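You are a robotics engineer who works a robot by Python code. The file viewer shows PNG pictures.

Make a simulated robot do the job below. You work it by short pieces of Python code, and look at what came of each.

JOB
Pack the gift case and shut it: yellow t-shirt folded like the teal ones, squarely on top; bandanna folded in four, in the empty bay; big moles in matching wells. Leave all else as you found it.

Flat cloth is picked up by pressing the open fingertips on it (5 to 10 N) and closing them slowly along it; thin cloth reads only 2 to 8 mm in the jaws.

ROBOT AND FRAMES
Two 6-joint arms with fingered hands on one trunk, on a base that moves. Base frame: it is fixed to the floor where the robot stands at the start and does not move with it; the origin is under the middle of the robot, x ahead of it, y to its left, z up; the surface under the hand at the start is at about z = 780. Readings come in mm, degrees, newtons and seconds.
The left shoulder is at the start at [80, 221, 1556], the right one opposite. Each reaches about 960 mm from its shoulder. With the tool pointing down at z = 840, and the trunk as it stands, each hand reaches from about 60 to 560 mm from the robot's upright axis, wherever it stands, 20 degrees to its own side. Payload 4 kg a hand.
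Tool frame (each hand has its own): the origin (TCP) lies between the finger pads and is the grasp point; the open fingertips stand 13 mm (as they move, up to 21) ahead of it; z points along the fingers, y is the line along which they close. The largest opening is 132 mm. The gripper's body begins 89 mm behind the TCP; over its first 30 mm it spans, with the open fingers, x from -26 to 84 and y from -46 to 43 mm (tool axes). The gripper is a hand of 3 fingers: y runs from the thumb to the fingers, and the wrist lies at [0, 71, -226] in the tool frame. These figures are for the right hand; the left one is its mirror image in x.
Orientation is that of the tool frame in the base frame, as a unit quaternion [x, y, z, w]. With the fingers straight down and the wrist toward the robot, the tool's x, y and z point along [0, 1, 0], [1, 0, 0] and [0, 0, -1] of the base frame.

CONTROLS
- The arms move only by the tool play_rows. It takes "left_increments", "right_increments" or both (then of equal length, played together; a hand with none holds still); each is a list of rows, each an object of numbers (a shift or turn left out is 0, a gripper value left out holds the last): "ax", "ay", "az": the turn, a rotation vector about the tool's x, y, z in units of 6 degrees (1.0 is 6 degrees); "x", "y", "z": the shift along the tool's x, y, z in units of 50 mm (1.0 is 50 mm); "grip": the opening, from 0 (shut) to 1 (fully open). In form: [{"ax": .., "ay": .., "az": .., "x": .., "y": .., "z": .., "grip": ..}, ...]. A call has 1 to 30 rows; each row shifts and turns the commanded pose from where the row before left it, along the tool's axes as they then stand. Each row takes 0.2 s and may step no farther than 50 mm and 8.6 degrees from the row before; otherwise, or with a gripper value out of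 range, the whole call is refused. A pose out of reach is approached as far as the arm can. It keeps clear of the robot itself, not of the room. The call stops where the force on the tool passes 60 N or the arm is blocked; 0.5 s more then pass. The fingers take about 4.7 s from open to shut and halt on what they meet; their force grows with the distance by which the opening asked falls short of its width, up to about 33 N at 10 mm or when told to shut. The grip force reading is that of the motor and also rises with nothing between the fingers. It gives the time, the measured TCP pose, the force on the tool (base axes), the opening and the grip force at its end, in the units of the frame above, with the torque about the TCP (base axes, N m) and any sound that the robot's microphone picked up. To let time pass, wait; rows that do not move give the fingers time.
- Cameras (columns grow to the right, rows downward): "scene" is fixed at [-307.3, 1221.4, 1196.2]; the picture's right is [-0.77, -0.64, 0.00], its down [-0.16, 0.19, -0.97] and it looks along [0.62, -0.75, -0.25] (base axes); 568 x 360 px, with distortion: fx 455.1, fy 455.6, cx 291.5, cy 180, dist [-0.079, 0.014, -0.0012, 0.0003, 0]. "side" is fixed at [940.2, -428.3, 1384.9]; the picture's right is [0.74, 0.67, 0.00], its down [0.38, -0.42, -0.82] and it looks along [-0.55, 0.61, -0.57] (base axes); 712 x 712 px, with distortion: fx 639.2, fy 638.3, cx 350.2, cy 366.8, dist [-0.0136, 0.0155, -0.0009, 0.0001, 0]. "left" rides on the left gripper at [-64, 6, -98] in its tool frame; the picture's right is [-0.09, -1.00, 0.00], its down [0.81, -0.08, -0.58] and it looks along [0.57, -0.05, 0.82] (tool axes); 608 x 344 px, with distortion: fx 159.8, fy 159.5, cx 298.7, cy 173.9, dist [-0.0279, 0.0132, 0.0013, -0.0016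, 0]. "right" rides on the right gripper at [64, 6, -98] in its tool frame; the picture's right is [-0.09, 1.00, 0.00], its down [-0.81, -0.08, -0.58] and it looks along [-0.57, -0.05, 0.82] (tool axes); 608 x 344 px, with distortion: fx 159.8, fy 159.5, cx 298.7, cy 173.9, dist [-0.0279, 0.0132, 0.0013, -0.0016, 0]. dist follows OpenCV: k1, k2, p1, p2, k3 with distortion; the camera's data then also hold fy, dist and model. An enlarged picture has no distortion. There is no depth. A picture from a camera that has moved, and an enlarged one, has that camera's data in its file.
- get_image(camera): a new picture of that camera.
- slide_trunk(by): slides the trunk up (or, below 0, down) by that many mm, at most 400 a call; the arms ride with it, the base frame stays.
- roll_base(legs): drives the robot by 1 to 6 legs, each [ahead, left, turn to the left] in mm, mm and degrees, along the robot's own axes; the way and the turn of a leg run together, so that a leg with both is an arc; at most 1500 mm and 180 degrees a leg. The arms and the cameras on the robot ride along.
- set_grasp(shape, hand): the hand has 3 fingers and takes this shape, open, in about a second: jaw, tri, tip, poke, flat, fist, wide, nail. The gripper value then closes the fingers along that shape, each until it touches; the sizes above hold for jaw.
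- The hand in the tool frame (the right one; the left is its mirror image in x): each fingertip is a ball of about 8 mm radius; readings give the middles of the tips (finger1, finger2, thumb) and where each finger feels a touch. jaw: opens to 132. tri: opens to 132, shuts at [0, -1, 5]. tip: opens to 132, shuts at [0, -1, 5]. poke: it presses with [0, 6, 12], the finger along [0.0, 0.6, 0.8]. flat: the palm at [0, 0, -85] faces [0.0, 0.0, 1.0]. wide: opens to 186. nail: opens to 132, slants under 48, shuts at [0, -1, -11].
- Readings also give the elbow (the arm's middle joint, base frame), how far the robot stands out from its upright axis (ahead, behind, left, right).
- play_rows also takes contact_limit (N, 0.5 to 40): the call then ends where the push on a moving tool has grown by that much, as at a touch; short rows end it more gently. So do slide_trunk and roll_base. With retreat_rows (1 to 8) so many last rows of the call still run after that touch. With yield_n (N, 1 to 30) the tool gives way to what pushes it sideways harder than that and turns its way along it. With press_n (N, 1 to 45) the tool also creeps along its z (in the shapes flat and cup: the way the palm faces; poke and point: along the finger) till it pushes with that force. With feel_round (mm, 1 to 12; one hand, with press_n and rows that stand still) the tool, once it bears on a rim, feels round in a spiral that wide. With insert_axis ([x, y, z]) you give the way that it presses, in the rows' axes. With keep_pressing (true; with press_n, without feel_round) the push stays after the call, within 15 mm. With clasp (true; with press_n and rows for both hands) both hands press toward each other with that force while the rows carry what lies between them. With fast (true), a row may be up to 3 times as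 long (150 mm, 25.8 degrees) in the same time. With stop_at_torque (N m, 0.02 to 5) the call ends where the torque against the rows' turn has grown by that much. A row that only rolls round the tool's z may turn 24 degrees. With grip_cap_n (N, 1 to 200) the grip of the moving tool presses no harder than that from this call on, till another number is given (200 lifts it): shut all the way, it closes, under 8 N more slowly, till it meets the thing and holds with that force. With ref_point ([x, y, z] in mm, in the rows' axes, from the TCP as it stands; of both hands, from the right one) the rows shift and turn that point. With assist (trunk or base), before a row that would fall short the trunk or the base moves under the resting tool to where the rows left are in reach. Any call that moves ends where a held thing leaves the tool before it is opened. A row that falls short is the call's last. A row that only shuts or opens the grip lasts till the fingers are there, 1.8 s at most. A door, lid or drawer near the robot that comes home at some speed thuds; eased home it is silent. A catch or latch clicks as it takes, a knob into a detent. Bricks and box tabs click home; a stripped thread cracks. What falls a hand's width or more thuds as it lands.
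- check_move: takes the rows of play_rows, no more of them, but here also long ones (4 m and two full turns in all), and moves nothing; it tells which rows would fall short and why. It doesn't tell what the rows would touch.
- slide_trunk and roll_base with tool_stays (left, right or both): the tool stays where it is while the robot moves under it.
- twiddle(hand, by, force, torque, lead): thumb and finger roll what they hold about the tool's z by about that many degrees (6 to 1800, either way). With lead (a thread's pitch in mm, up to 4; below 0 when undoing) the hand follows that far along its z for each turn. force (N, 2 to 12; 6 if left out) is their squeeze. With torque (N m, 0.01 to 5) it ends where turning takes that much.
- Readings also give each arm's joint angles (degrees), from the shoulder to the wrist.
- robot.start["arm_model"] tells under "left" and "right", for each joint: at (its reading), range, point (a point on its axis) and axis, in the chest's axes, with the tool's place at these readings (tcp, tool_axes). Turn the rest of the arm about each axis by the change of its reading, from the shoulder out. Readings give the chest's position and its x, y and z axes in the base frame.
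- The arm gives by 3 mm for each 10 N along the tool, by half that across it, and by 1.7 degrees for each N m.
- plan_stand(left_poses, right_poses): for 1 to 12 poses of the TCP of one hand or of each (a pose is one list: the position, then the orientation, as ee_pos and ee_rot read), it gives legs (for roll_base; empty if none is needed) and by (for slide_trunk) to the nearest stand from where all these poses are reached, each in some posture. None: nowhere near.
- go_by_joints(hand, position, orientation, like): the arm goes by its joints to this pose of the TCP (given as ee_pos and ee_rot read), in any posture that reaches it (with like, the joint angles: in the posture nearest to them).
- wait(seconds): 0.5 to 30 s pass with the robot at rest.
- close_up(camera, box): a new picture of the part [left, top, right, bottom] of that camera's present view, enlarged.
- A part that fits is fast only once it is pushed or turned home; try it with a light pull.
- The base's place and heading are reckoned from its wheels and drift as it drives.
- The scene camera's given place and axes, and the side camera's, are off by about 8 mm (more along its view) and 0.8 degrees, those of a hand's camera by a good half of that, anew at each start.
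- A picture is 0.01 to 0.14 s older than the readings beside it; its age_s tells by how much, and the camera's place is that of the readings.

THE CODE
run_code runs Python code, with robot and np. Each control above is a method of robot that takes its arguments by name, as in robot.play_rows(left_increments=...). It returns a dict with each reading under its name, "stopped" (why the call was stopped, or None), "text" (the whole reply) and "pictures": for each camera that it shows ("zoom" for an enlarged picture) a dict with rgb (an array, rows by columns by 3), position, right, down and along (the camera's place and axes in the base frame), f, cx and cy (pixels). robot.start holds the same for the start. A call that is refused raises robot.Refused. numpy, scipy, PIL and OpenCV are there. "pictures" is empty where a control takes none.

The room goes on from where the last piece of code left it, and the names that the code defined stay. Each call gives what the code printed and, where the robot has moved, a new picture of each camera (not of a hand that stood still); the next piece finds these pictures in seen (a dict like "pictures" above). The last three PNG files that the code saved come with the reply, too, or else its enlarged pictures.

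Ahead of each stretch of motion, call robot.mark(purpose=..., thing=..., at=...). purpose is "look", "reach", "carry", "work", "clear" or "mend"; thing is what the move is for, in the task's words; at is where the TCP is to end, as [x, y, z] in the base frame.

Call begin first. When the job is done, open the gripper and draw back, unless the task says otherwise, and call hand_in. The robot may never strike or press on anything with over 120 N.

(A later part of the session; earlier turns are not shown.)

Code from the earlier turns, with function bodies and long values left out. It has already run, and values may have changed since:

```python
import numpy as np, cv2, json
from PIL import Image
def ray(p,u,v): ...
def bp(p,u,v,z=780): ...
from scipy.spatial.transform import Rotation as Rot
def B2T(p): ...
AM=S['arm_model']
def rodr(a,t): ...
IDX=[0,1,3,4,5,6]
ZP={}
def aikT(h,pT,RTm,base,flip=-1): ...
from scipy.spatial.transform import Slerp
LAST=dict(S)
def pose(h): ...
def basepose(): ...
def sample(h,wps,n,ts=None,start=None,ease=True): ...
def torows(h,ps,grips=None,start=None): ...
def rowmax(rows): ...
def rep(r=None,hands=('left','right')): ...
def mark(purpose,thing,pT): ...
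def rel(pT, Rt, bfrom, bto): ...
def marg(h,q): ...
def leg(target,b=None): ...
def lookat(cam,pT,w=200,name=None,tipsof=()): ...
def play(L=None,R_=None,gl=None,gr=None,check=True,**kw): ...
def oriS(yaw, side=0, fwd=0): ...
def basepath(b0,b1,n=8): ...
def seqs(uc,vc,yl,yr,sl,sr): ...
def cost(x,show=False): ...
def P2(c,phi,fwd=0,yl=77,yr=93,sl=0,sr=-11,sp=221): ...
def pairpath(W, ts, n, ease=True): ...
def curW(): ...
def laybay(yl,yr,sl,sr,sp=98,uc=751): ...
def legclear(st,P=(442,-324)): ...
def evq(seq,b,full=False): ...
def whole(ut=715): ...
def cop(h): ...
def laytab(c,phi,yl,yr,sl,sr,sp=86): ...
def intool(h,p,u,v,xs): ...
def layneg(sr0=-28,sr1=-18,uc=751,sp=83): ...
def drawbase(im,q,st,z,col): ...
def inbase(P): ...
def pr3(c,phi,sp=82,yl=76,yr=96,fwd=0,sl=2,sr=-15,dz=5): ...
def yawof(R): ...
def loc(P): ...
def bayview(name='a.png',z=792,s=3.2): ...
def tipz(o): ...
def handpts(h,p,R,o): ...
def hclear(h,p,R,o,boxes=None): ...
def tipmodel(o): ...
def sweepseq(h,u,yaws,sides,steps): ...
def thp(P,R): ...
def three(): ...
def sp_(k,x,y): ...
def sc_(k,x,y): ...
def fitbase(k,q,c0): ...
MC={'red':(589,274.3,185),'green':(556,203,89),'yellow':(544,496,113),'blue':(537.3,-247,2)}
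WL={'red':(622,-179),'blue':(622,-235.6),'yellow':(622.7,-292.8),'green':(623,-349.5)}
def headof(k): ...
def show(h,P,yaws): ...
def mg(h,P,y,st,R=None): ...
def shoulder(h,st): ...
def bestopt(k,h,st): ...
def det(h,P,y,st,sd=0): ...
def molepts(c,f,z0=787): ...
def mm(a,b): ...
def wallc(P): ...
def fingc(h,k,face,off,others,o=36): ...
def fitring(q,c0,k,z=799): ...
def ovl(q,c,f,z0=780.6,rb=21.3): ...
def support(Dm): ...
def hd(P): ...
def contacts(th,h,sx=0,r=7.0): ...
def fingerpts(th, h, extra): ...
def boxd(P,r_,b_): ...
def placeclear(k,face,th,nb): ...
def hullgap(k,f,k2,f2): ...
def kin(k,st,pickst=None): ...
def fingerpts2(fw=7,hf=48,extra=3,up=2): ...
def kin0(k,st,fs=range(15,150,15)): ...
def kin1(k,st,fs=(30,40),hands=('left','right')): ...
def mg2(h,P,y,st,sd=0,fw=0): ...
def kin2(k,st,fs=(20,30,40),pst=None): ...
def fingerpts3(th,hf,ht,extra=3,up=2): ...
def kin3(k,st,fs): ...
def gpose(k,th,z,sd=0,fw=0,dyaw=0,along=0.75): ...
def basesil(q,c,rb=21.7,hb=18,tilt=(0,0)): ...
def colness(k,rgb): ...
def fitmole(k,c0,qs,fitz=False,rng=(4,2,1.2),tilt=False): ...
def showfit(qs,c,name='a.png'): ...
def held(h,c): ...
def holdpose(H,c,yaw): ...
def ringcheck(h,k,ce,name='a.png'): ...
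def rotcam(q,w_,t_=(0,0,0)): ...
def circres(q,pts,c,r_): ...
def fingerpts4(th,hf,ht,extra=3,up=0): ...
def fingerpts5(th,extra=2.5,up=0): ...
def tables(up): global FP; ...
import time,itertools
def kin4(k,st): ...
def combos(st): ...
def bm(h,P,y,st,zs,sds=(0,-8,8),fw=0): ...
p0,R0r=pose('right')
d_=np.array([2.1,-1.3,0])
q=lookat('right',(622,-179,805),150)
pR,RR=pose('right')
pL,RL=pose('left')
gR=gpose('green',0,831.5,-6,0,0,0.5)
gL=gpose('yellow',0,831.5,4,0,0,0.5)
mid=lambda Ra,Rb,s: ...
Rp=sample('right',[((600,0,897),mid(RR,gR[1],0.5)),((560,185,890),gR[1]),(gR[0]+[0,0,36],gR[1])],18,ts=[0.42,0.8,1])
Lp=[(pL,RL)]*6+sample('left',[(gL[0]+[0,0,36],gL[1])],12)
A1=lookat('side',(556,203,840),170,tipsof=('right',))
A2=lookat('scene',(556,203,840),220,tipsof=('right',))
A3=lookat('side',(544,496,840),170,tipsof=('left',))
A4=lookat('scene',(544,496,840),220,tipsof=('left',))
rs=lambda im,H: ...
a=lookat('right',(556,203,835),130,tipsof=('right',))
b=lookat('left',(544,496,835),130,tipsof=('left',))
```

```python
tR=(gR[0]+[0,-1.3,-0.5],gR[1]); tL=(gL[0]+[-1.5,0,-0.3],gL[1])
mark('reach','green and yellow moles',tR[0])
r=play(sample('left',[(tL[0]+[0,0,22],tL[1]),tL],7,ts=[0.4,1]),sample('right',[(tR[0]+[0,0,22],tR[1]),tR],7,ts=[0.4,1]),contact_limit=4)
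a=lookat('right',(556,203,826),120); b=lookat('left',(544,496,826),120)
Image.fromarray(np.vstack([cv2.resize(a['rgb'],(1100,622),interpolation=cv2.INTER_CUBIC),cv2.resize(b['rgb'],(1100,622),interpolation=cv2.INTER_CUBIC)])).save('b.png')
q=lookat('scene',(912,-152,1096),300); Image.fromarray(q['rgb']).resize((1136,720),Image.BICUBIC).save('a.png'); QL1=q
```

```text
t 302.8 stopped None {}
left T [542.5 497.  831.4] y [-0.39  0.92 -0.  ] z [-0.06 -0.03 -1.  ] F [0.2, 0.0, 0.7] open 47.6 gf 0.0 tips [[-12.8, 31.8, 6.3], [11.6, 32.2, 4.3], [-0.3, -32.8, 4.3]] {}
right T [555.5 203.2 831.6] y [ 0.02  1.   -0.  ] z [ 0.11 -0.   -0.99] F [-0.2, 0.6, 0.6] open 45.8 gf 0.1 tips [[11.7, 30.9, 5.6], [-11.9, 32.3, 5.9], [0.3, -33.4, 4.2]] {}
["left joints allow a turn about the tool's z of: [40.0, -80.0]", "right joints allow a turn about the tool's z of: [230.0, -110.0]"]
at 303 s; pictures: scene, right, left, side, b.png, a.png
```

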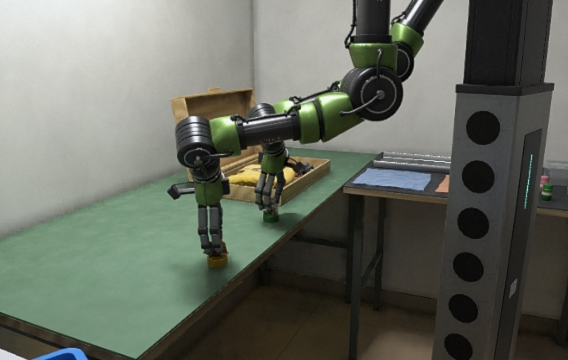

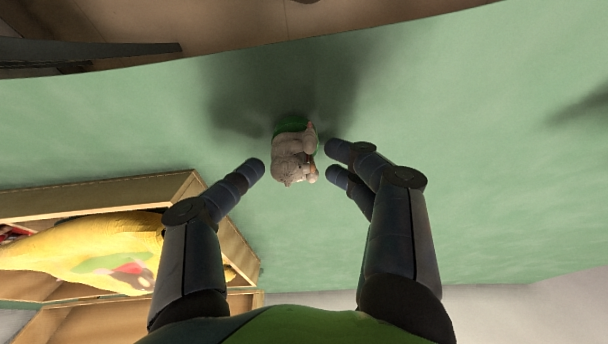

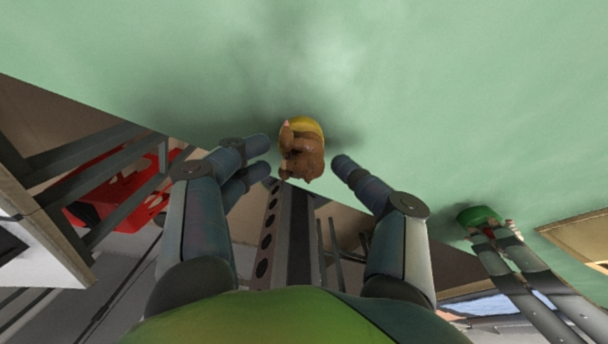

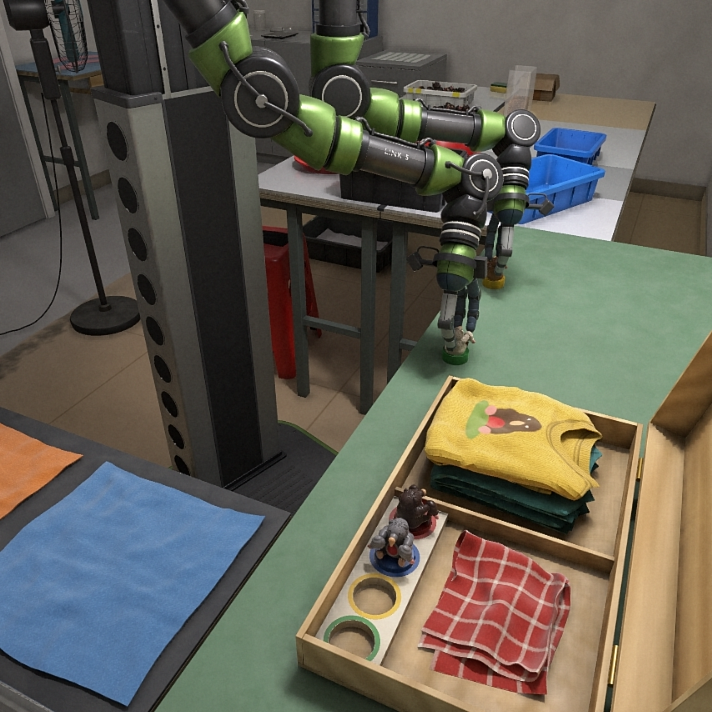

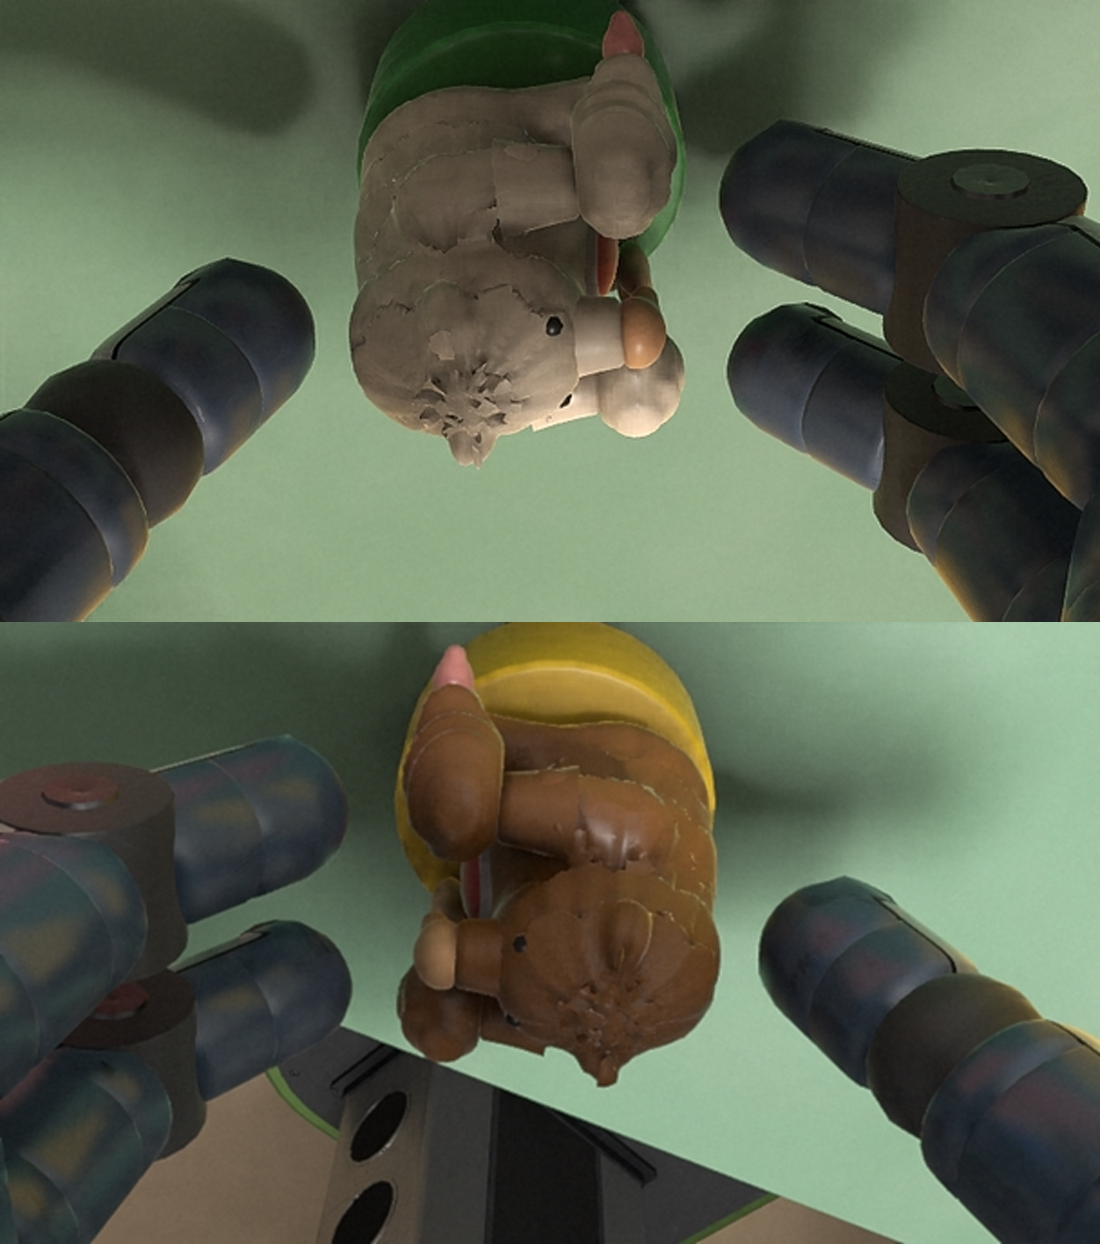

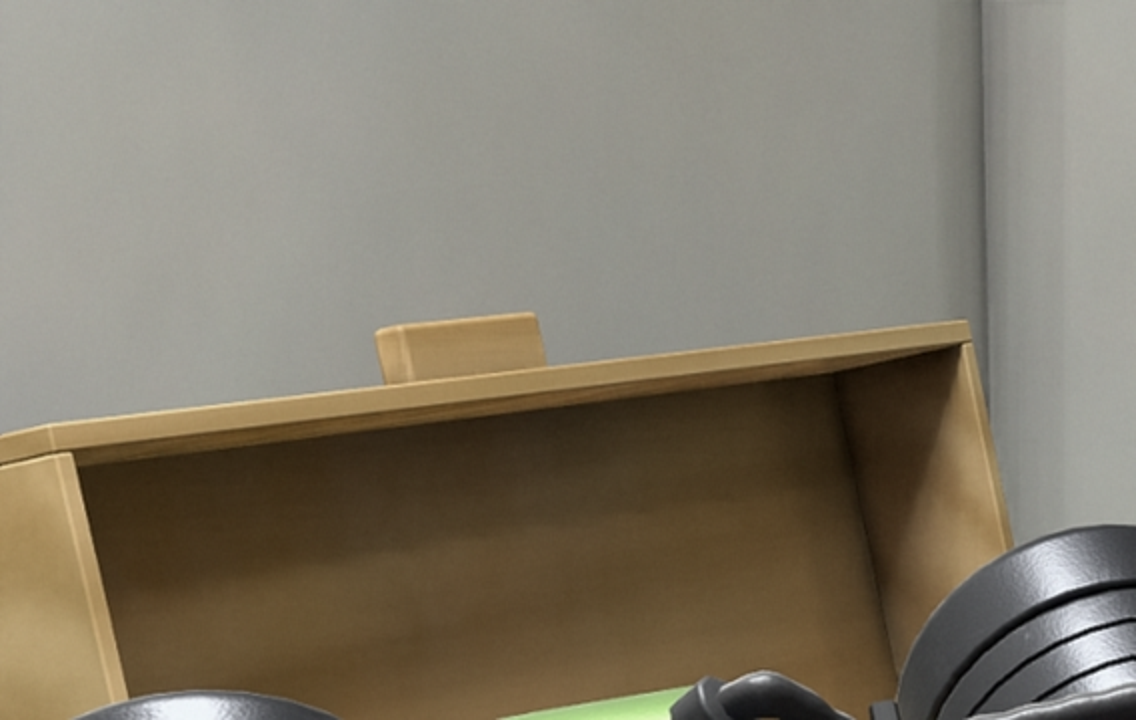

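```python
rep(); print(basepose())
assert LAST['left_opening']>44 and LAST['right_opening']>44
mark('reach','green and yellow moles',pose('right')[0])
rows=[dict(grip=g_/132) for g_ in(41,37,33,28,20,0)]
r=robot.play_rows(left_increments=rows,right_increments=rows,grip_cap_n=14); rep(r)
CF={}
for k in('green','yellow'):
    c0=np.array([*MC[k][:2],780.6]); qs=[lookat('side',c0+[0,0,35],130),lookat('scene',c0+[0,0,35],170)]
    CF[k]=fitmole(k,c0,qs,rng=(3,1.5,1)); print(k,CF[k])
a=lookat('right',(556,203,826),120); b=lookat('left',(544,496,826),120)
Image.fromarray(np.vstack([cv2.resize(a['rgb'],(1100,622),interpolation=cv2.INTER_CUBIC),cv2.resize(b['rgb'],(1100,622),interpolation=cv2.INTER_CUBIC)])).save('b.png')
```

```text
left T [542.5 497.  831.4] y [-0.39  0.92 -0.  ] z [-0.06 -0.03 -1.  ] F [0.2, 0.0, 0.7] open 47.6 gf 0.0 tips [[-12.8, 31.8, 6.3], [11.6, 32.2, 4.3], [-0.3, -32.8, 4.3]] {}
right T [555.5 203.2 831.6] y [ 0.02  1.   -0.  ] z [ 0.11 -0.   -0.99] F [-0.2, 0.6, 0.6] open 45.8 gf 0.1 tips [[11.7, 30.9, 5.6], [-11.9, 32.3, 5.9], [0.3, -33.4, 4.2]] {}
(np.float64(110.03085229223409), np.float64(214.8318659022168), np.float64(-18.740993562801638), 1520.5)
t 305.2 stopped None {}
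left T [542.4 497.  831.6] y [-0.39  0.92 -0.  ] z [-0.06 -0.03 -1.  ] F [0.1, 0.2, 1.3] open 34.6 gf 13.7 tips [[-12.3, 24.0, 4.9], [12.1, 23.6, 5.3], [-0.4, -23.0, 2.9]] {'left_touch': [[-12.2, 18.9, 6.8], [11.3, 17.8, 5.7], [-1.0, -16.9, 3.4]]}
right T [555.4 202.7 831.5] y [0.02 1.   0.  ] z [ 0.11 -0.   -0.99] F [0.2, 0.8, 1.7] open 32.5 gf 13.9 tips [[11.0, 24.3, 5.9], [-11.3, 24.9, 4.8], [0.3, -23.2, 3.1]] {'right_touch': [[11.6, 18.6, 6.5], [-10.8, 18.8, 6.4], [-1.1, -17.9, 4.8]]}
green (array([556. , 203.6, 780.6]), array([0., 0.]), 0.25)
yellow (array([543.9, 496.7, 780.6]), array([-0.,  0.]), 0.31)
at 305 s; pictures: scene, right, left, side, b.png
```

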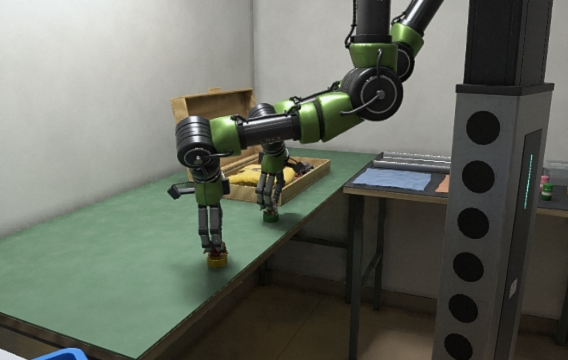

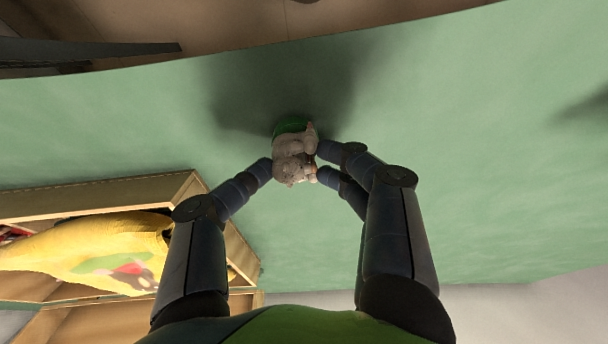

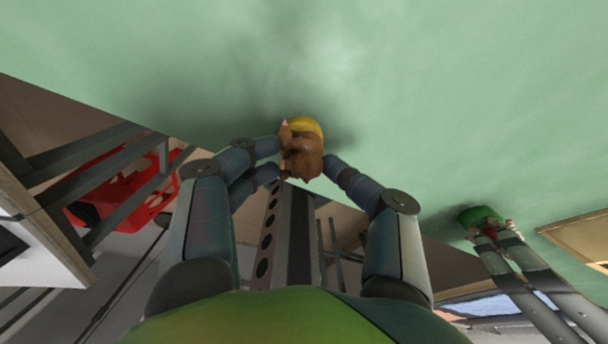

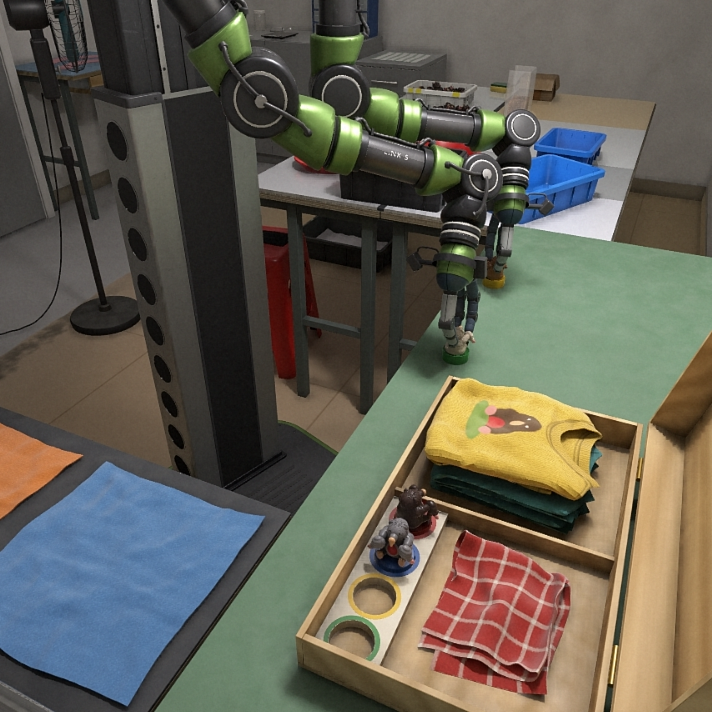

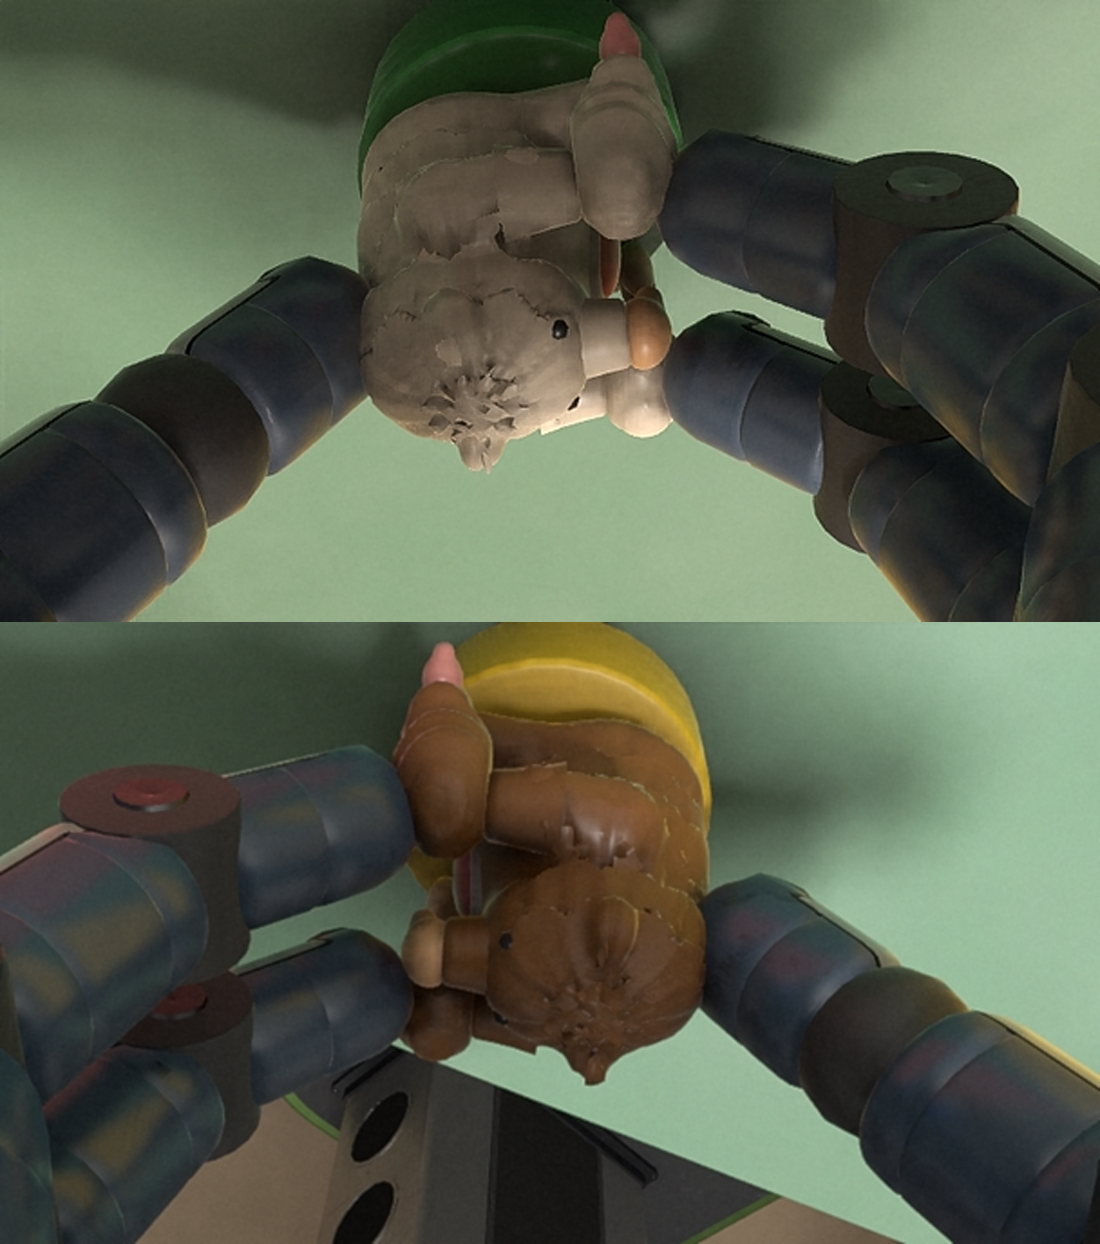

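```python
Hg=held('right',CF['green'][0]); Hy=held('left',CF['yellow'][0])
QT=lookat('scene',(925,-152,1105),110); Image.fromarray(QT['rgb']).resize((QT['rgb'].shape[1]*2,QT['rgb'].shape[0]*2),Image.BICUBIC).save('a.png'); print(QT['rgb'].shape)
def onV(q,uv,v):
    o_=B2T(q['position']); d_=B2T(np.array(q['position'])+100*np.array(ray(q,*uv)))-o_; return np.round(o_+d_*(v-o_[1])/d_[1],1)
for nm,uv,v in(('rim L out',(52,424),81),('rim R out',(968,321),-385),('rim L in',(76,452),73),('rim R in',(962,343),-377),('inner back R',(836,375),-377)):
    print(nm,onV(QL1,np.array(uv)/2-0.25,v))
QH=lookat('side',(854,-280,835),200,'b.png'); QH2=lookat('side',(854,-10,835),200,'c.png')
```

```text
(357, 568, 3)
rim L out [ 913.5   81.  1096.3]
rim R out [ 914.7 -385.  1096.7]
rim L in [ 912.9   73.  1089.2]
rim R in [ 912.7 -377.  1090.6]
inner back R [ 956.8 -377.  1079.8]
at 305 s; pictures: a.png, b.png, c.png
```

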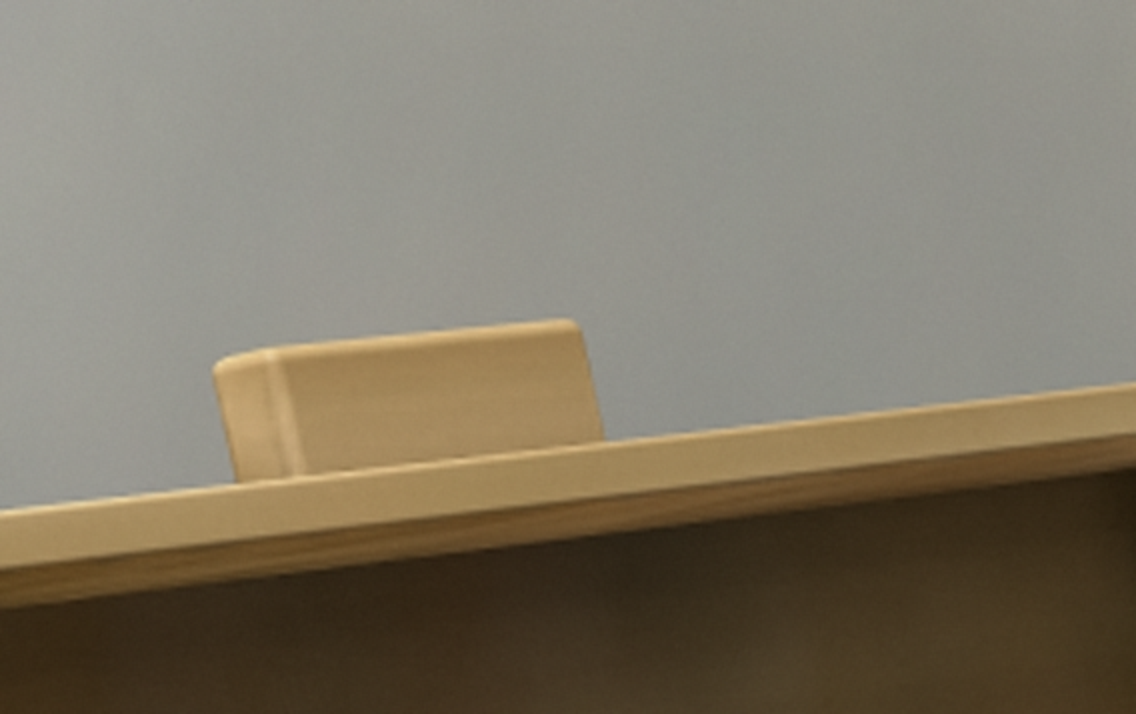

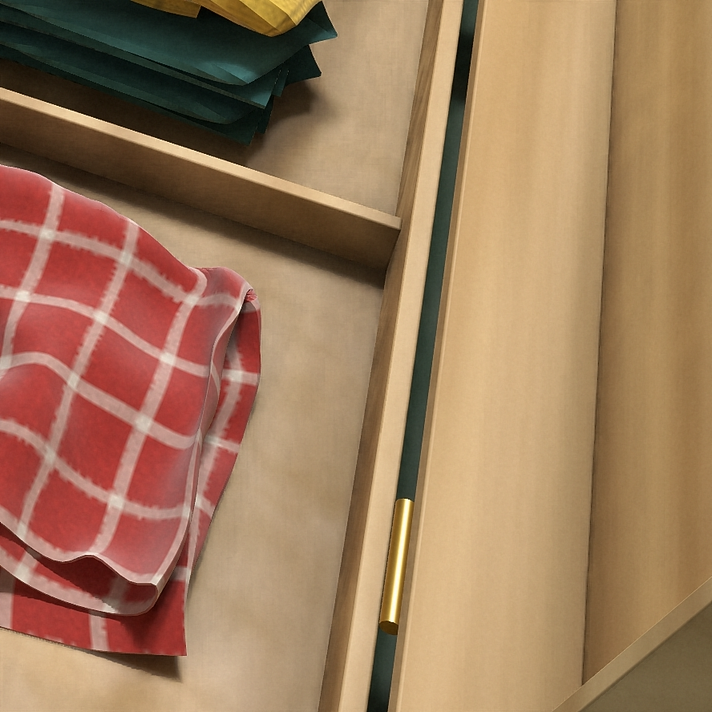

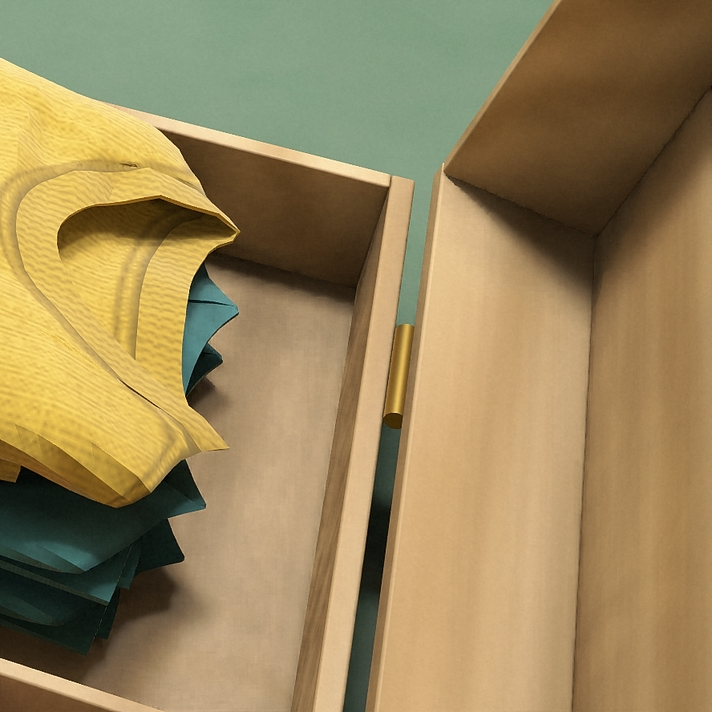

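```python
h2=lambda *uv:np.array(uv)/2-0.25
for w_ in (50,60,70,80):
    print(w_,onV(QT,h2(272,347),-152+w_/2),onV(QT,h2(578,317),-152-w_/2),onV(QT,h2(211,361),-152+w_/2))
for z in(831,833): print('hinge',z,[np.round(B2T(bp(q_,*uv,z)),1) for q_,uv in((QH,(405,502)),(QH,(388,628)),(QH2,(405,328)),(QH2,(393,421)))])
print('case back corner',np.round(B2T(bp(QH2,414,181,831)),1),np.round(B2T(bp(QH2,391,175,831)),1))
QS=lookat('scene',(854,81,835),130); Image.fromarray(QS['rgb']).resize((QS['rgb'].shape[1]*2,QS['rgb'].shape[0]*2),Image.BICUBIC).save('a.png')
```

```text
50 [ 950.9 -127.  1108.6] [ 939.5 -177.  1110. ] [ 959.6 -127.  1106.8]
60 [ 947.7 -122.  1109. ] [ 942.6 -182.  1109.7] [ 956.3 -122.  1107.1]
70 [ 944.4 -117.  1109.3] [ 945.7 -187.  1109.3] [ 953.  -117.  1107.5]
80 [ 941.1 -112.  1109.6] [ 948.8 -192.  1109. ] [ 949.7 -112.  1107.8]
hinge 831 [array([ 853.9, -270.2,  831. ]), array([ 853.9, -311.3,  831. ]), array([853.3,   8.2, 831. ]), array([853.4, -33.4, 831. ])]
hinge 833 [array([ 853.6, -271.7,  833. ]), array([ 853.6, -312.6,  833. ]), array([853. ,   5.7, 833. ]), array([853.2, -35.8, 833. ])]
case back corner [850.2  80.  831. ] [843.5  80.2 831. ]
at 305 s; pictures: a.png
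```

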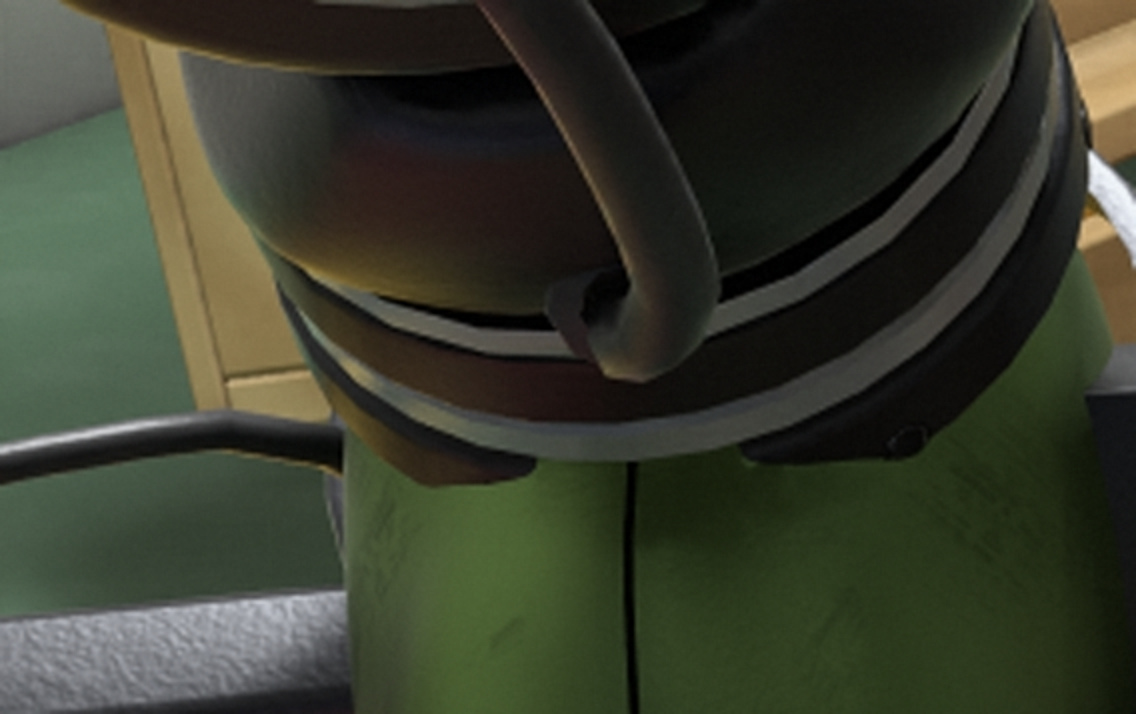

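```python
HU,HZ=853.6,831.3
def lidpt(al,r_,n_,v=-152):
    a_=np.radians(al); return np.array([HU-r_*np.cos(a_)+n_*np.sin(a_),v,HZ+r_*np.sin(a_)+n_*np.cos(a_)])
def lidR(gam,psi=0,yaw=0): return oriS(yaw,0,gam-90)@rodr([0,1,0],np.radians(psi))
def arcm(h,st,prof,psi=0,full=False,flip=-1):
    als=[103,90,75,60,45,30,15,0]; qs=[]
    for al in als:
        gam=np.interp(al,prof[0],prof[1]); q=aikT(h,lidpt(al,287,31),lidR(gam,psi),st,flip)
        if q is None: return -99
        qs.append(q)
    qs=np.degrees(np.unwrap(np.radians(np.array(qs)),axis=0))
    if full: return np.round(qs[:,IDX]),[round(marg(h,q)) for q in qs]
    return min(marg(h,q) for q in qs)
PROF={'pinch':([0,103],[14,89]),'cage':([0,30,65,80,103],[42,60,68,68,66]),'half':([0,30,65,103],[42,60,72,89])}
print({h:AM[h]['range'] for h in AM}); print([l for l in robot.start['text'].split('\n') if 'trunk' in l])
for nm,prof in PROF.items():
    res=[]
    for st in itertools.product(range(170,331,40),range(-60,181,40),range(-50,11,10),(1480,1520,1560,1620)):
        if legclear(st)<35: continue
        for h in('left','right'):
            m=arcm(h,st,prof)
            if m>0:
                s2=min(min(mg2('left',(*WL['yellow'],z),25,st,4,0)[0],mg2('right',(*WL['green'],z),30,st,-6,0)[0]) for z in(839,900)); res.append((round(m),round(s2),h,st))
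    print(nm,len(res),sorted(res,reverse=True)[:4]); print('   joint',sorted(res,key=lambda x:-min(x[0],x[1]))[:5])
```

```text
{'left': [[-107.0, 107.0], [-66.0, 124.0], [0.0, 0.0], [2.0, 147.0], [-164.0, 164.0], [-115.0, 115.0], [-172.0, 172.0]], 'right': [[-107.0, 107.0], [-66.0, 124.0], [0.0, 0.0], [2.0, 147.0], [-164.0, 164.0], [-115.0, 115.0], [-172.0, 172.0]]}
['trunk travel left (down, up): [-809.0, 31.0]']
pinch 0 []
   joint []
cage 5 [(2, -99, 'left', (250, 180, -40, 1620)), (1, -99, 'left', (290, 180, -40, 1620)), (1, -99, 'left', (290, 140, -30, 1620)), (1, -99, 'left', (290, 100, -20, 1620))]
   joint [(0, -99, 'left', (210, 140, -40, 1620)), (2, -99, 'left', (250, 180, -40, 1620)), (1, -99, 'left', (290, 100, -20, 1620)), (1, -99, 'left', (290, 140, -30, 1620)), (1, -99, 'left', (290, 180, -40, 1620))]
half 0 []
   joint []
at 305 s; pictures: none, as the robot has not moved
```

```python
print(IDX,LAST['left_joint angles'],LAST['right_joint angles'])
z=ZP['left']; print(np.round(z['P']),np.round(z['p']),np.round(z['R'],2))
for h,st in(('left',(270,140,-40,1560)),('right',(270,140,-40,1560)),('right',(200,60,-10,1560)),('left',(200,-60,-10,1560))):
    print(h,st)
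    for al in(103,75,45,20,0):
        out=[]
        for gam in (20,40,60,75,90):
            q=aikT(h,lidpt(al,287,31),lidR(gam),st)
            out.append((gam,None if q is None else np.round(q[IDX]).astype(int).tolist()))
        print('  ',al,out)
```

```text
[0, 1, 3, 4, 5, 6] [51.4, -8.0, 0.0, 89.9, 38.8, -92.8, 79.7] [-54.2, 25.2, 0.0, 47.0, -34.3, -93.9, -46.7]
[[  75.  218.  104.]
 [  75.  218.    1.]
 [  76.  219. -112.]
 [ 115.  219. -374.]
 [  77.  219. -484.]
 [  78.  219. -716.]
 [  78.  220. -786.]] [ 169.  220. -934.] [[ 0.    0.76  0.64]
 [ 1.   -0.    0.  ]
 [ 0.    0.64 -0.76]]
left (270, 140, -40, 1560)
   103 [(20, [-15, 19, 82, -24, -83, 54]), (40, [-10, 26, 81, -8, -100, 48]), (60, [-4, 36, 70, 8, -113, 47]), (75, [0, 45, 55, 18, -118, 46]), (90, [3, 64, 15, 25, -111, 39])]
   75 [(20, [-30, 9, 98, -28, -95, 65]), (40, [-23, 15, 100, -9, -110, 60]), (60, [-15, 22, 95, 10, -122, 60]), (75, [-10, 28, 86, 24, -128, 63]), (90, [-5, 34, 74, 38, -132, 65])]
   45 [(20, [-48, 4, 94, -30, -96, 85]), (40, [-40, 6, 101, -10, -105, 77]), (60, [-30, 10, 101, 11, -114, 74]), (75, [-23, 14, 97, 26, -120, 74]), (90, [-17, 18, 89, 41, -124, 75])]
   20 [(20, [-59, 7, 74, -30, -87, 102]), (40, [-51, 4, 87, -10, -91, 91]), (60, [-40, 5, 91, 10, -97, 82]), (75, [-32, 7, 89, 25, -103, 76]), (90, [-25, 11, 83, 38, -109, 73])]
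   0 [(20, [-63, 17, 42, -31, -69, 117]), (40, [-55, 9, 65, -10, -74, 98]), (60, [-44, 7, 73, 10, -80, 82]), (75, [-36, 8, 72, 24, -87, 73]), (90, [-28, 12, 65, 37, -93, 65])]
right (270, 140, -40, 1560)
   103 [(20, [-33, 32, 62, 4, -64, -8]), (40, [-34, 45, 48, 1, -83, -6]), (60, None), (75, None), (90, None)]
   75 [(20, [-31, 9, 97, 5, -77, -9]), (40, [-32, 20, 92, 1, -102, -8]), (60, [-33, 33, 76, -2, -120, -8]), (75, [-34, 45, 57, -4, -126, -8]), (90, None)]
   45 [(20, [-26, -12, 111, 7, -70, -14]), (40, [-29, -2, 110, 2, -98, -11]), (60, [-31, 10, 101, -2, -121, -10]), (75, [-32, 20, 89, -5, -133, -11]), (90, [-33, 29, 72, -8, -141, -12])]
   20 [(20, [-22, -22, 102, 11, -52, -23]), (40, [-26, -14, 106, 2, -82, -15]), (60, [-29, -3, 101, -2, -107, -12]), (75, [-30, 6, 91, -5, -122, -11]), (90, [-31, 16, 76, -7, -132, -12])]
   0 [(20, [-19, -19, 82, 17, -36, -32]), (40, [-24, -15, 90, 3, -65, -17]), (60, [-28, -6, 87, -2, -91, -12]), (75, [-30, 3, 78, -5, -106, -11]), (90, [-31, 14, 62, -7, -116, -10])]
right (200, 60, -10, 1560)
   103 [(20, [-12, 22, 77, -1, -70, 2]), (40, [-12, 33, 69, 0, -92, 2]), (60, [-12, 50, 43, 0, -104, 2]), (75, None), (90, None)]
   75 [(20, [-13, 1, 108, -2, -79, 3]), (40, [-13, 12, 103, -1, -106, 2]), (60, [-12, 25, 90, 0, -125, 2]), (75, [-12, 34, 75, 1, -135, 2]), (90, [-12, 46, 53, 2, -139, 3])]
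   45 [(20, [-15, -21, 118, -3, -67, 5]), (40, [-14, -11, 119, -1, -98, 4]), (60, [-13, 2, 111, 1, -123, 3]), (75, [-13, 11, 101, 1, -137, 3]), (90, [-12, 20, 86, 2, -146, 4])]
   20 [(20, [-17, -31, 107, -5, -47, 9]), (40, [-15, -24, 113, -1, -79, 5]), (60, [-14, -12, 109, 1, -107, 4]), (75, [-13, -3, 101, 1, -123, 4]), (90, [-13, 7, 88, 2, -135, 4])]
   0 [(20, [-18, -27, 87, -8, -31, 14]), (40, [-16, -24, 96, -1, -62, 6]), (60, [-14, -14, 95, 1, -90, 4]), (75, [-13, -5, 87, 1, -107, 3]), (90, [-13, 5, 74, 2, -119, 3])]
left (200, -60, -10, 1560)
   103 [(20, [-24, 24, 74, -17, -73, 35]), (40, [-20, 34, 68, -5, -93, 30]), (60, [-17, 49, 46, 5, -104, 28]), (75, None), (90, None)]
   75 [(20, [-34, 7, 100, -20, -85, 42]), (40, [-29, 16, 98, -6, -106, 37]), (60, [-24, 27, 87, 7, -122, 37]), (75, [-20, 35, 74, 16, -130, 39]), (90, [-18, 45, 54, 24, -133, 39])]
   45 [(20, [-50, -7, 105, -26, -84, 60]), (40, [-42, 0, 108, -8, -102, 50]), (60, [-34, 8, 103, 8, -119, 48]), (75, [-29, 15, 95, 20, -128, 49]), (90, [-25, 22, 83, 32, -135, 51])]
   20 [(20, [-63, -10, 92, -30, -75, 79]), (40, [-53, -8, 100, -9, -87, 63]), (60, [-43, -2, 99, 8, -103, 54]), (75, [-36, 4, 93, 20, -114, 51]), (90, [-30, 12, 82, 30, -122, 50])]
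   0 [(20, [-68, -5, 70, -33, -63, 93]), (40, [-58, -6, 82, -10, -72, 70]), (60, [-46, -2, 83, 8, -86, 55]), (75, [-39, 3, 78, 19, -98, 48]), (90, [-33, 11, 66, 27, -107, 44])]
at 305 s; pictures: none, as the robot has not moved
```

```python
def lidR(gam,psi=0,turn=0): return oriS(0,0,gam-90)@rodr([0,1,0],np.radians(psi))@rodr([0,0,1],np.radians(turn))
ALS=[103,95,85,75,65,55,45,35,25,15,7,0]
def arcm(h,st,prof,psi=0,turn=0,flip=-1,full=False):
    qs=[]
    for al in ALS:
        gam=np.interp(al,prof[0],prof[1]); q=aikT(h,lidpt(al,287,31),lidR(gam,psi,turn),st,flip)
        if q is None or (not full and marg(h,q)<0): return -99
        qs.append(q)
    qs=np.degrees(np.unwrap(np.radians(np.array(qs)),axis=0))
    if full: return np.round(qs[:,IDX]),[round(marg(h,q)) for q in qs]
    return min(min(marg(h,q) for q in qs),50-np.abs(np.diff(qs,axis=0)).max(),np.abs(qs[:,5]).min())
PROF={'pinchlo':([0,15,103],[8,8,88]),'pinchmid':([0,103],[14,92]),'pinchhi':([0,103],[15,110]),'cage':([0,30,65,103],[42,62,75,95])}
t0=time.time(); RES=[]
for st in itertools.product(range(130,331,40),range(-80,241,40),range(-55,21,15),(1520,1580)):
    if legclear(st)<35: continue
    s2=min(min(mg2('left',(*WL['yellow'],z),25,st,4,0)[0],mg2('right',(*WL['green'],z),30,st,-6,0)[0]) for z in(839,900))
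    for h in('left','right'):
        for nm,prof in PROF.items():
            for turn in(0,180):
                for psi in(-20,0,20):
                    m=arcm(h,st,prof,psi,turn)
                    if m>0: RES.append((round(m),round(s2),nm,h,turn,psi,st))
print(time.time()-t0,len(RES))
for nm in PROF:
    for turn in(0,180):
        res=[x for x in RES if x[2]==nm and x[4]==turn]
        print(nm,turn,len(res),sorted(res,reverse=True)[:3]); print('    joint',sorted(res,key=lambda x:-min(x[0],x[1]))[:3])
```

```text
11.339550495147705 501
pinchlo 0 0 []
    joint []
pinchlo 180 2 [(1, -4, 'pinchlo', 'right', 180, 0, (290, -40, -40, 1520)), (0, -6, 'pinchlo', 'right', 180, 0, (250, -40, -25, 1520))]
    joint [(1, -4, 'pinchlo', 'right', 180, 0, (290, -40, -40, 1520)), (0, -6, 'pinchlo', 'right', 180, 0, (250, -40, -25, 1520))]
pinchmid 0 0 []
    joint []
pinchmid 180 35 [(6, -99, 'pinchmid', 'left', 180, -20, (130, -80, -10, 1520)), (5, -99, 'pinchmid', 'right', 180, 20, (210, 200, -10, 1520)), (4, -99, 'pinchmid', 'right', 180, 20, (330, 200, -40, 1520))]
    joint [(3, -2, 'pinchmid', 'left', 180, 0, (170, -80, -25, 1520)), (2, -3, 'pinchmid', 'right', 180, -20, (250, 0, -25, 1520)), (2, -6, 'pinchmid', 'right', 180, -20, (250, -40, -25, 1520))]
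pinchhi 0 0 []
    joint []
pinchhi 180 10 [(4, -2, 'pinchhi', 'left', 180, 0, (170, -80, -25, 1520)), (4, -99, 'pinchhi', 'left', 180, -20, (130, 40, -40, 1520)), (3, -1, 'pinchhi', 'left', 180, -20, (210, 0, -25, 1520))]
    joint [(3, -1, 'pinchhi', 'left', 180, -20, (210, 0, -25, 1520)), (4, -2, 'pinchhi', 'left', 180, 0, (170, -80, -25, 1520)), (1, -4, 'pinchhi', 'left', 180, -20, (210, 40, -40, 1520))]
cage 0 0 []
    joint []
cage 180 454 [(24, -99, 'cage', 'left', 180, 0, (130, 160, -55, 1520)), (23, -99, 'cage', 'left', 180, 0, (170, 120, -40, 1520)), (23, -99, 'cage', 'left', 180, -20, (210, 240, -55, 1520))]
    joint [(9, 11, 'cage', 'left', 180, 0, (290, 40, -40, 1580)), (7, 7, 'cage', 'left', 180, -20, (250, 80, -40, 1520)), (12, 7, 'cage', 'left', 180, 0, (250, 80, -40, 1520))]
at 305 s; pictures: none, as the robot has not moved
```

```python
def lidpose(al,be,psi=0,rf=284.5,nf=19.0,half=25.5,v=-152):
    # pose from the fingers' tip middle (under the tab); hand turned round
    R_=lidR(al+be,psi,180); return lidpt(al,rf,nf,v)-R_@np.array([0,half,5.3]),R_
def arcm2(h,st,b0,b1,psi=0,full=False):
    qs=[]
    for al in ALS:
        q=aikT(h,*lidpose(al,b1+(b0-b1)*al/103,psi),st)
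        if q is None or (not full and marg(h,q)<0): return -99
        qs.append(q)
    qs=np.degrees(np.unwrap(np.radians(np.array(qs)),axis=0))
    if full: return np.round(qs[:,IDX]),[round(marg(h,q)) for q in qs]
    return min(min(marg(h,q) for q in qs),50-np.abs(np.diff(qs,axis=0)).max(),np.abs(qs[:,5]).min())
t0=time.time(); RES=[]
for st in itertools.product(range(190,331,20),range(0,201,20),range(-50,-24,5),(1520.5,1550,1580)):
    if legclear(st)<35: continue
    s2=min(min(mg2('left',(*WL['yellow'],z),27,st,4,0)[0],mg2('right',(*WL['green'],z),30,st,-6,0)[0]) for z in(839,905))
    if s2<3: continue
    for b0,b1 in((20,20),(25,25),(30,30),(35,35),(22,35),(22,42)):
        m=arcm2('left',st,b0,b1)
        if m>0: RES.append((round(m),round(s2),(b0,b1),st))
print(time.time()-t0)
for bb in((20,20),(25,25),(30,30),(35,35),(22,35),(22,42)):
    res=[x for x in RES if x[2]==bb]
    print(bb,len(res),sorted(res,key=lambda x:-min(x[0],x[1])-0.01*(x[0]+x[1]))[:3],'\n    1520:',sorted([x for x in res if x[3][3]<1521],key=lambda x:-min(x[0],x[1])-0.01*(x[0]+x[1]))[:3])
```

```text
3.281043291091919
(20, 20) 0 [] 
    1520: []
(25, 25) 7 [(2, 5, (25, 25), (230, 40, -40, 1520.5)), (2, 3, (25, 25), (230, 20, -40, 1520.5)), (1, 5, (25, 25), (250, 60, -40, 1520.5))] 
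    1520: [(2, 5, (25, 25), (230, 40, -40, 1520.5)), (2, 3, (25, 25), (230, 20, -40, 1520.5)), (1, 5, (25, 25), (250, 60, -40, 1520.5))]
(30, 30) 16 [(2, 9, (30, 30), (270, 100, -45, 1520.5)), (2, 7, (30, 30), (250, 60, -45, 1520.5)), (2, 7, (30, 30), (270, 40, -40, 1550))] 
    1520: [(2, 9, (30, 30), (270, 100, -45, 1520.5)), (2, 7, (30, 30), (250, 60, -45, 1520.5)), (2, 6, (30, 30), (290, 100, -40, 1520.5))]
(35, 35) 43 [(4, 9, (35, 35), (290, 20, -40, 1580)), (3, 10, (35, 35), (290, 80, -45, 1550)), (3, 8, (35, 35), (290, 100, -45, 1520.5))] 
    1520: [(3, 8, (35, 35), (290, 100, -45, 1520.5)), (3, 5, (35, 35), (270, 60, -45, 1520.5)), (3, 5, (35, 35), (310, 100, -40, 1520.5))]
(22, 35) 102 [(8, 8, (22, 35), (250, 40, -40, 1550)), (7, 7, (22, 35), (250, 20, -40, 1550)), (7, 7, (22, 35), (270, 0, -35, 1580))] 
    1520: [(7, 7, (22, 35), (270, 100, -40, 1520.5)), (9, 6, (22, 35), (250, 80, -40, 1520.5)), (6, 9, (22, 35), (270, 120, -45, 1520.5))]
(22, 42) 172 [(9, 11, (22, 42), (290, 40, -40, 1580)), (10, 9, (22, 42), (270, 120, -45, 1520.5)), (10, 9, (22, 42), (290, 80, -40, 1550))] 
    1520: [(10, 9, (22, 42), (270, 120, -45, 1520.5)), (9, 9, (22, 42), (270, 100, -45, 1520.5)), (8, 9, (22, 42), (290, 120, -45, 1520.5))]
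at 305 s; pictures: none, as the robot has not moved
```

```python
b0=basepose(); S2=(270,115,-45,b0[3])
print(*arcm2('left',S2,22,42,full=True))
fy,fg=27,30
tR=holdpose(Hg,(*WL['green'],868),fg); tLw=holdpose(Hy,(665,-50,872),45)
rR=rel(*tR,b0,S2); rL=rel(*tLw,b0,S2); print(np.round(rR[0]),yawof(rR[1]),np.round(rL[0]),yawof(rL[1]))
pR,RR=pose('right'); pL,RL=pose('left')
Rp=sample('right',[(pR+[0,0,22],RR),(pR+[4,-14,72],mid(RR,rR[1],0.08)),((590,90,922),mid(RR,rR[1],0.5)),rR],24,ts=[0.17,0.37,0.65,1])
Lp=sample('left',[(pL+[0,0,22],RL),(pL+[0,-14,66],mid(RL,rL[1],0.08)),((538,385,918),mid(RL,rL[1],0.5)),rL],24,ts=[0.17,0.37,0.65,1])
print(evq(list(zip(Lp,Rp)),b0,True),rowmax(torows('right',Rp)),rowmax(torows('left',Lp)))
print([np.round(p+R@Hg[0]).astype(int).tolist() for p,R in Rp[::2]])
print('leg',leg(S2),[round(legclear(s_)) for s_ in basepath(b0,S2)])
for s_ in basepath(b0,S2): print(np.round(rel(*rR,s_,b0)[0]),np.round(rel(*rL,s_,b0)[0]))
pg=holdpose(Hg,(*WL['green'],787),fg); py=holdpose(Hy,(*WL['yellow'],787),fy)
for away in((560,-480,930),(520,-470,930),(480,-440,930),(600,-520,920)):
    print(away,[(y_,evq([(tLw,pg),(holdpose(Hy,(*WL['yellow'],868),fy),(np.array(away,float),oriS(y_,-6))),(py,(np.array(away,float),oriS(y_,-6)))],S2,True)) for y_ in(30,50)])
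```

```text
[[  11.   51.   46.   -3.  -92. -146.]
 [   8.   40.   69.   -7. -100. -145.]
 [   3.   31.   87.  -13. -103. -143.]
 [  -4.   23.  100.  -21. -103. -140.]
 [ -12.   15.  109.  -30. -101. -135.]
 [ -21.    8.  114.  -40.  -98. -128.]
 [ -31.    2.  113.  -50.  -95. -119.]
 [ -41.   -1.  109.  -60.  -95. -107.]
 [ -49.   -2.  100.  -69.  -97.  -95.]
 [ -56.   -1.   86.  -75. -100.  -83.]
 [ -60.    3.   72.  -79. -102.  -73.]
 [ -62.    9.   55.  -80. -105.  -62.]] [21, 15, 12, 12, 14, 17, 20, 20, 18, 15, 13, 10]
[631. -46. 919.] 56.25900643719836 [536. 243. 923.] 71.25900643719837
[(16, 21, 148), (16, 20, 148), (15, 19, 148), (15, 18, 148), (15, 17, 148), (15, 15, 149), (15, 13, 151), (14, 10, 153), (14, 9, 153), (12, 7, 152), (11, 6, 151), (11, 5, 151), (11, 5, 151), (11, 5, 151), (11, 5, 152), (11, 5, 152), (11, 5, 153), (11, 5, 154), (12, 5, 155), (12, 6, 156), (13, 6, 157), (14, 7, 158), (15, 7, 159), (15, 7, 157)] (np.float64(22.4), np.float64(2.4)) (np.float64(21.4), np.float64(3.1))
[[556, 204, 783], [556, 204, 791], [556, 204, 803], [557, 200, 825], [559, 192, 850], [566, 171, 861], [578, 132, 868], [591, 91, 871], [601, 56, 871], [611, 23, 871], [621, -7, 870], [629, -34, 869]]
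leg [190.2, -0.3, -26.26] [276, 261, 246, 233, 220, 208, 198, 187, 175]
[631. -46. 919.] [536. 243. 923.]
[638. -84. 919.] [560. 210. 923.]
[ 642. -122.  919.] [581. 176. 923.]
[ 644. -160.  919.] [600. 141. 923.]
[ 644. -198.  919.] [617. 105. 923.]
[ 642. -236.  919.] [632.  67. 923.]
[ 637. -274.  919.] [645.  29. 923.]
[ 631. -312.  919.] [656.  -9. 923.]
[ 622. -349.  919.] [665. -48. 923.]
(560, -480, 930) [(30, [(15, 10, 129), (26, 16, 61), (14, 16, 75)]), (50, [(15, 10, 129), (26, 27, 58), (14, 27, 73)])]
(520, -470, 930) [(30, [(15, 10, 129), (26, 14, 69), (14, 14, 94)]), (50, [(15, 10, 129), (26, 26, 72), (14, 26, 89)])]
(480, -440, 930) [(30, [(15, 10, 129), (26, 12, 68), (14, 12, 92)]), (50, [(15, 10, 129), (26, 24, 65), (14, 24, 93)])]
(600, -520, 920) [(30, [(15, 10, 129), (26, 6, 81), (14, 6, 94)]), (50, [(15, 10, 129), (26, 21, 76), (14, 21, 85)])]
at 305 s; pictures: none, as the robot has not moved
```

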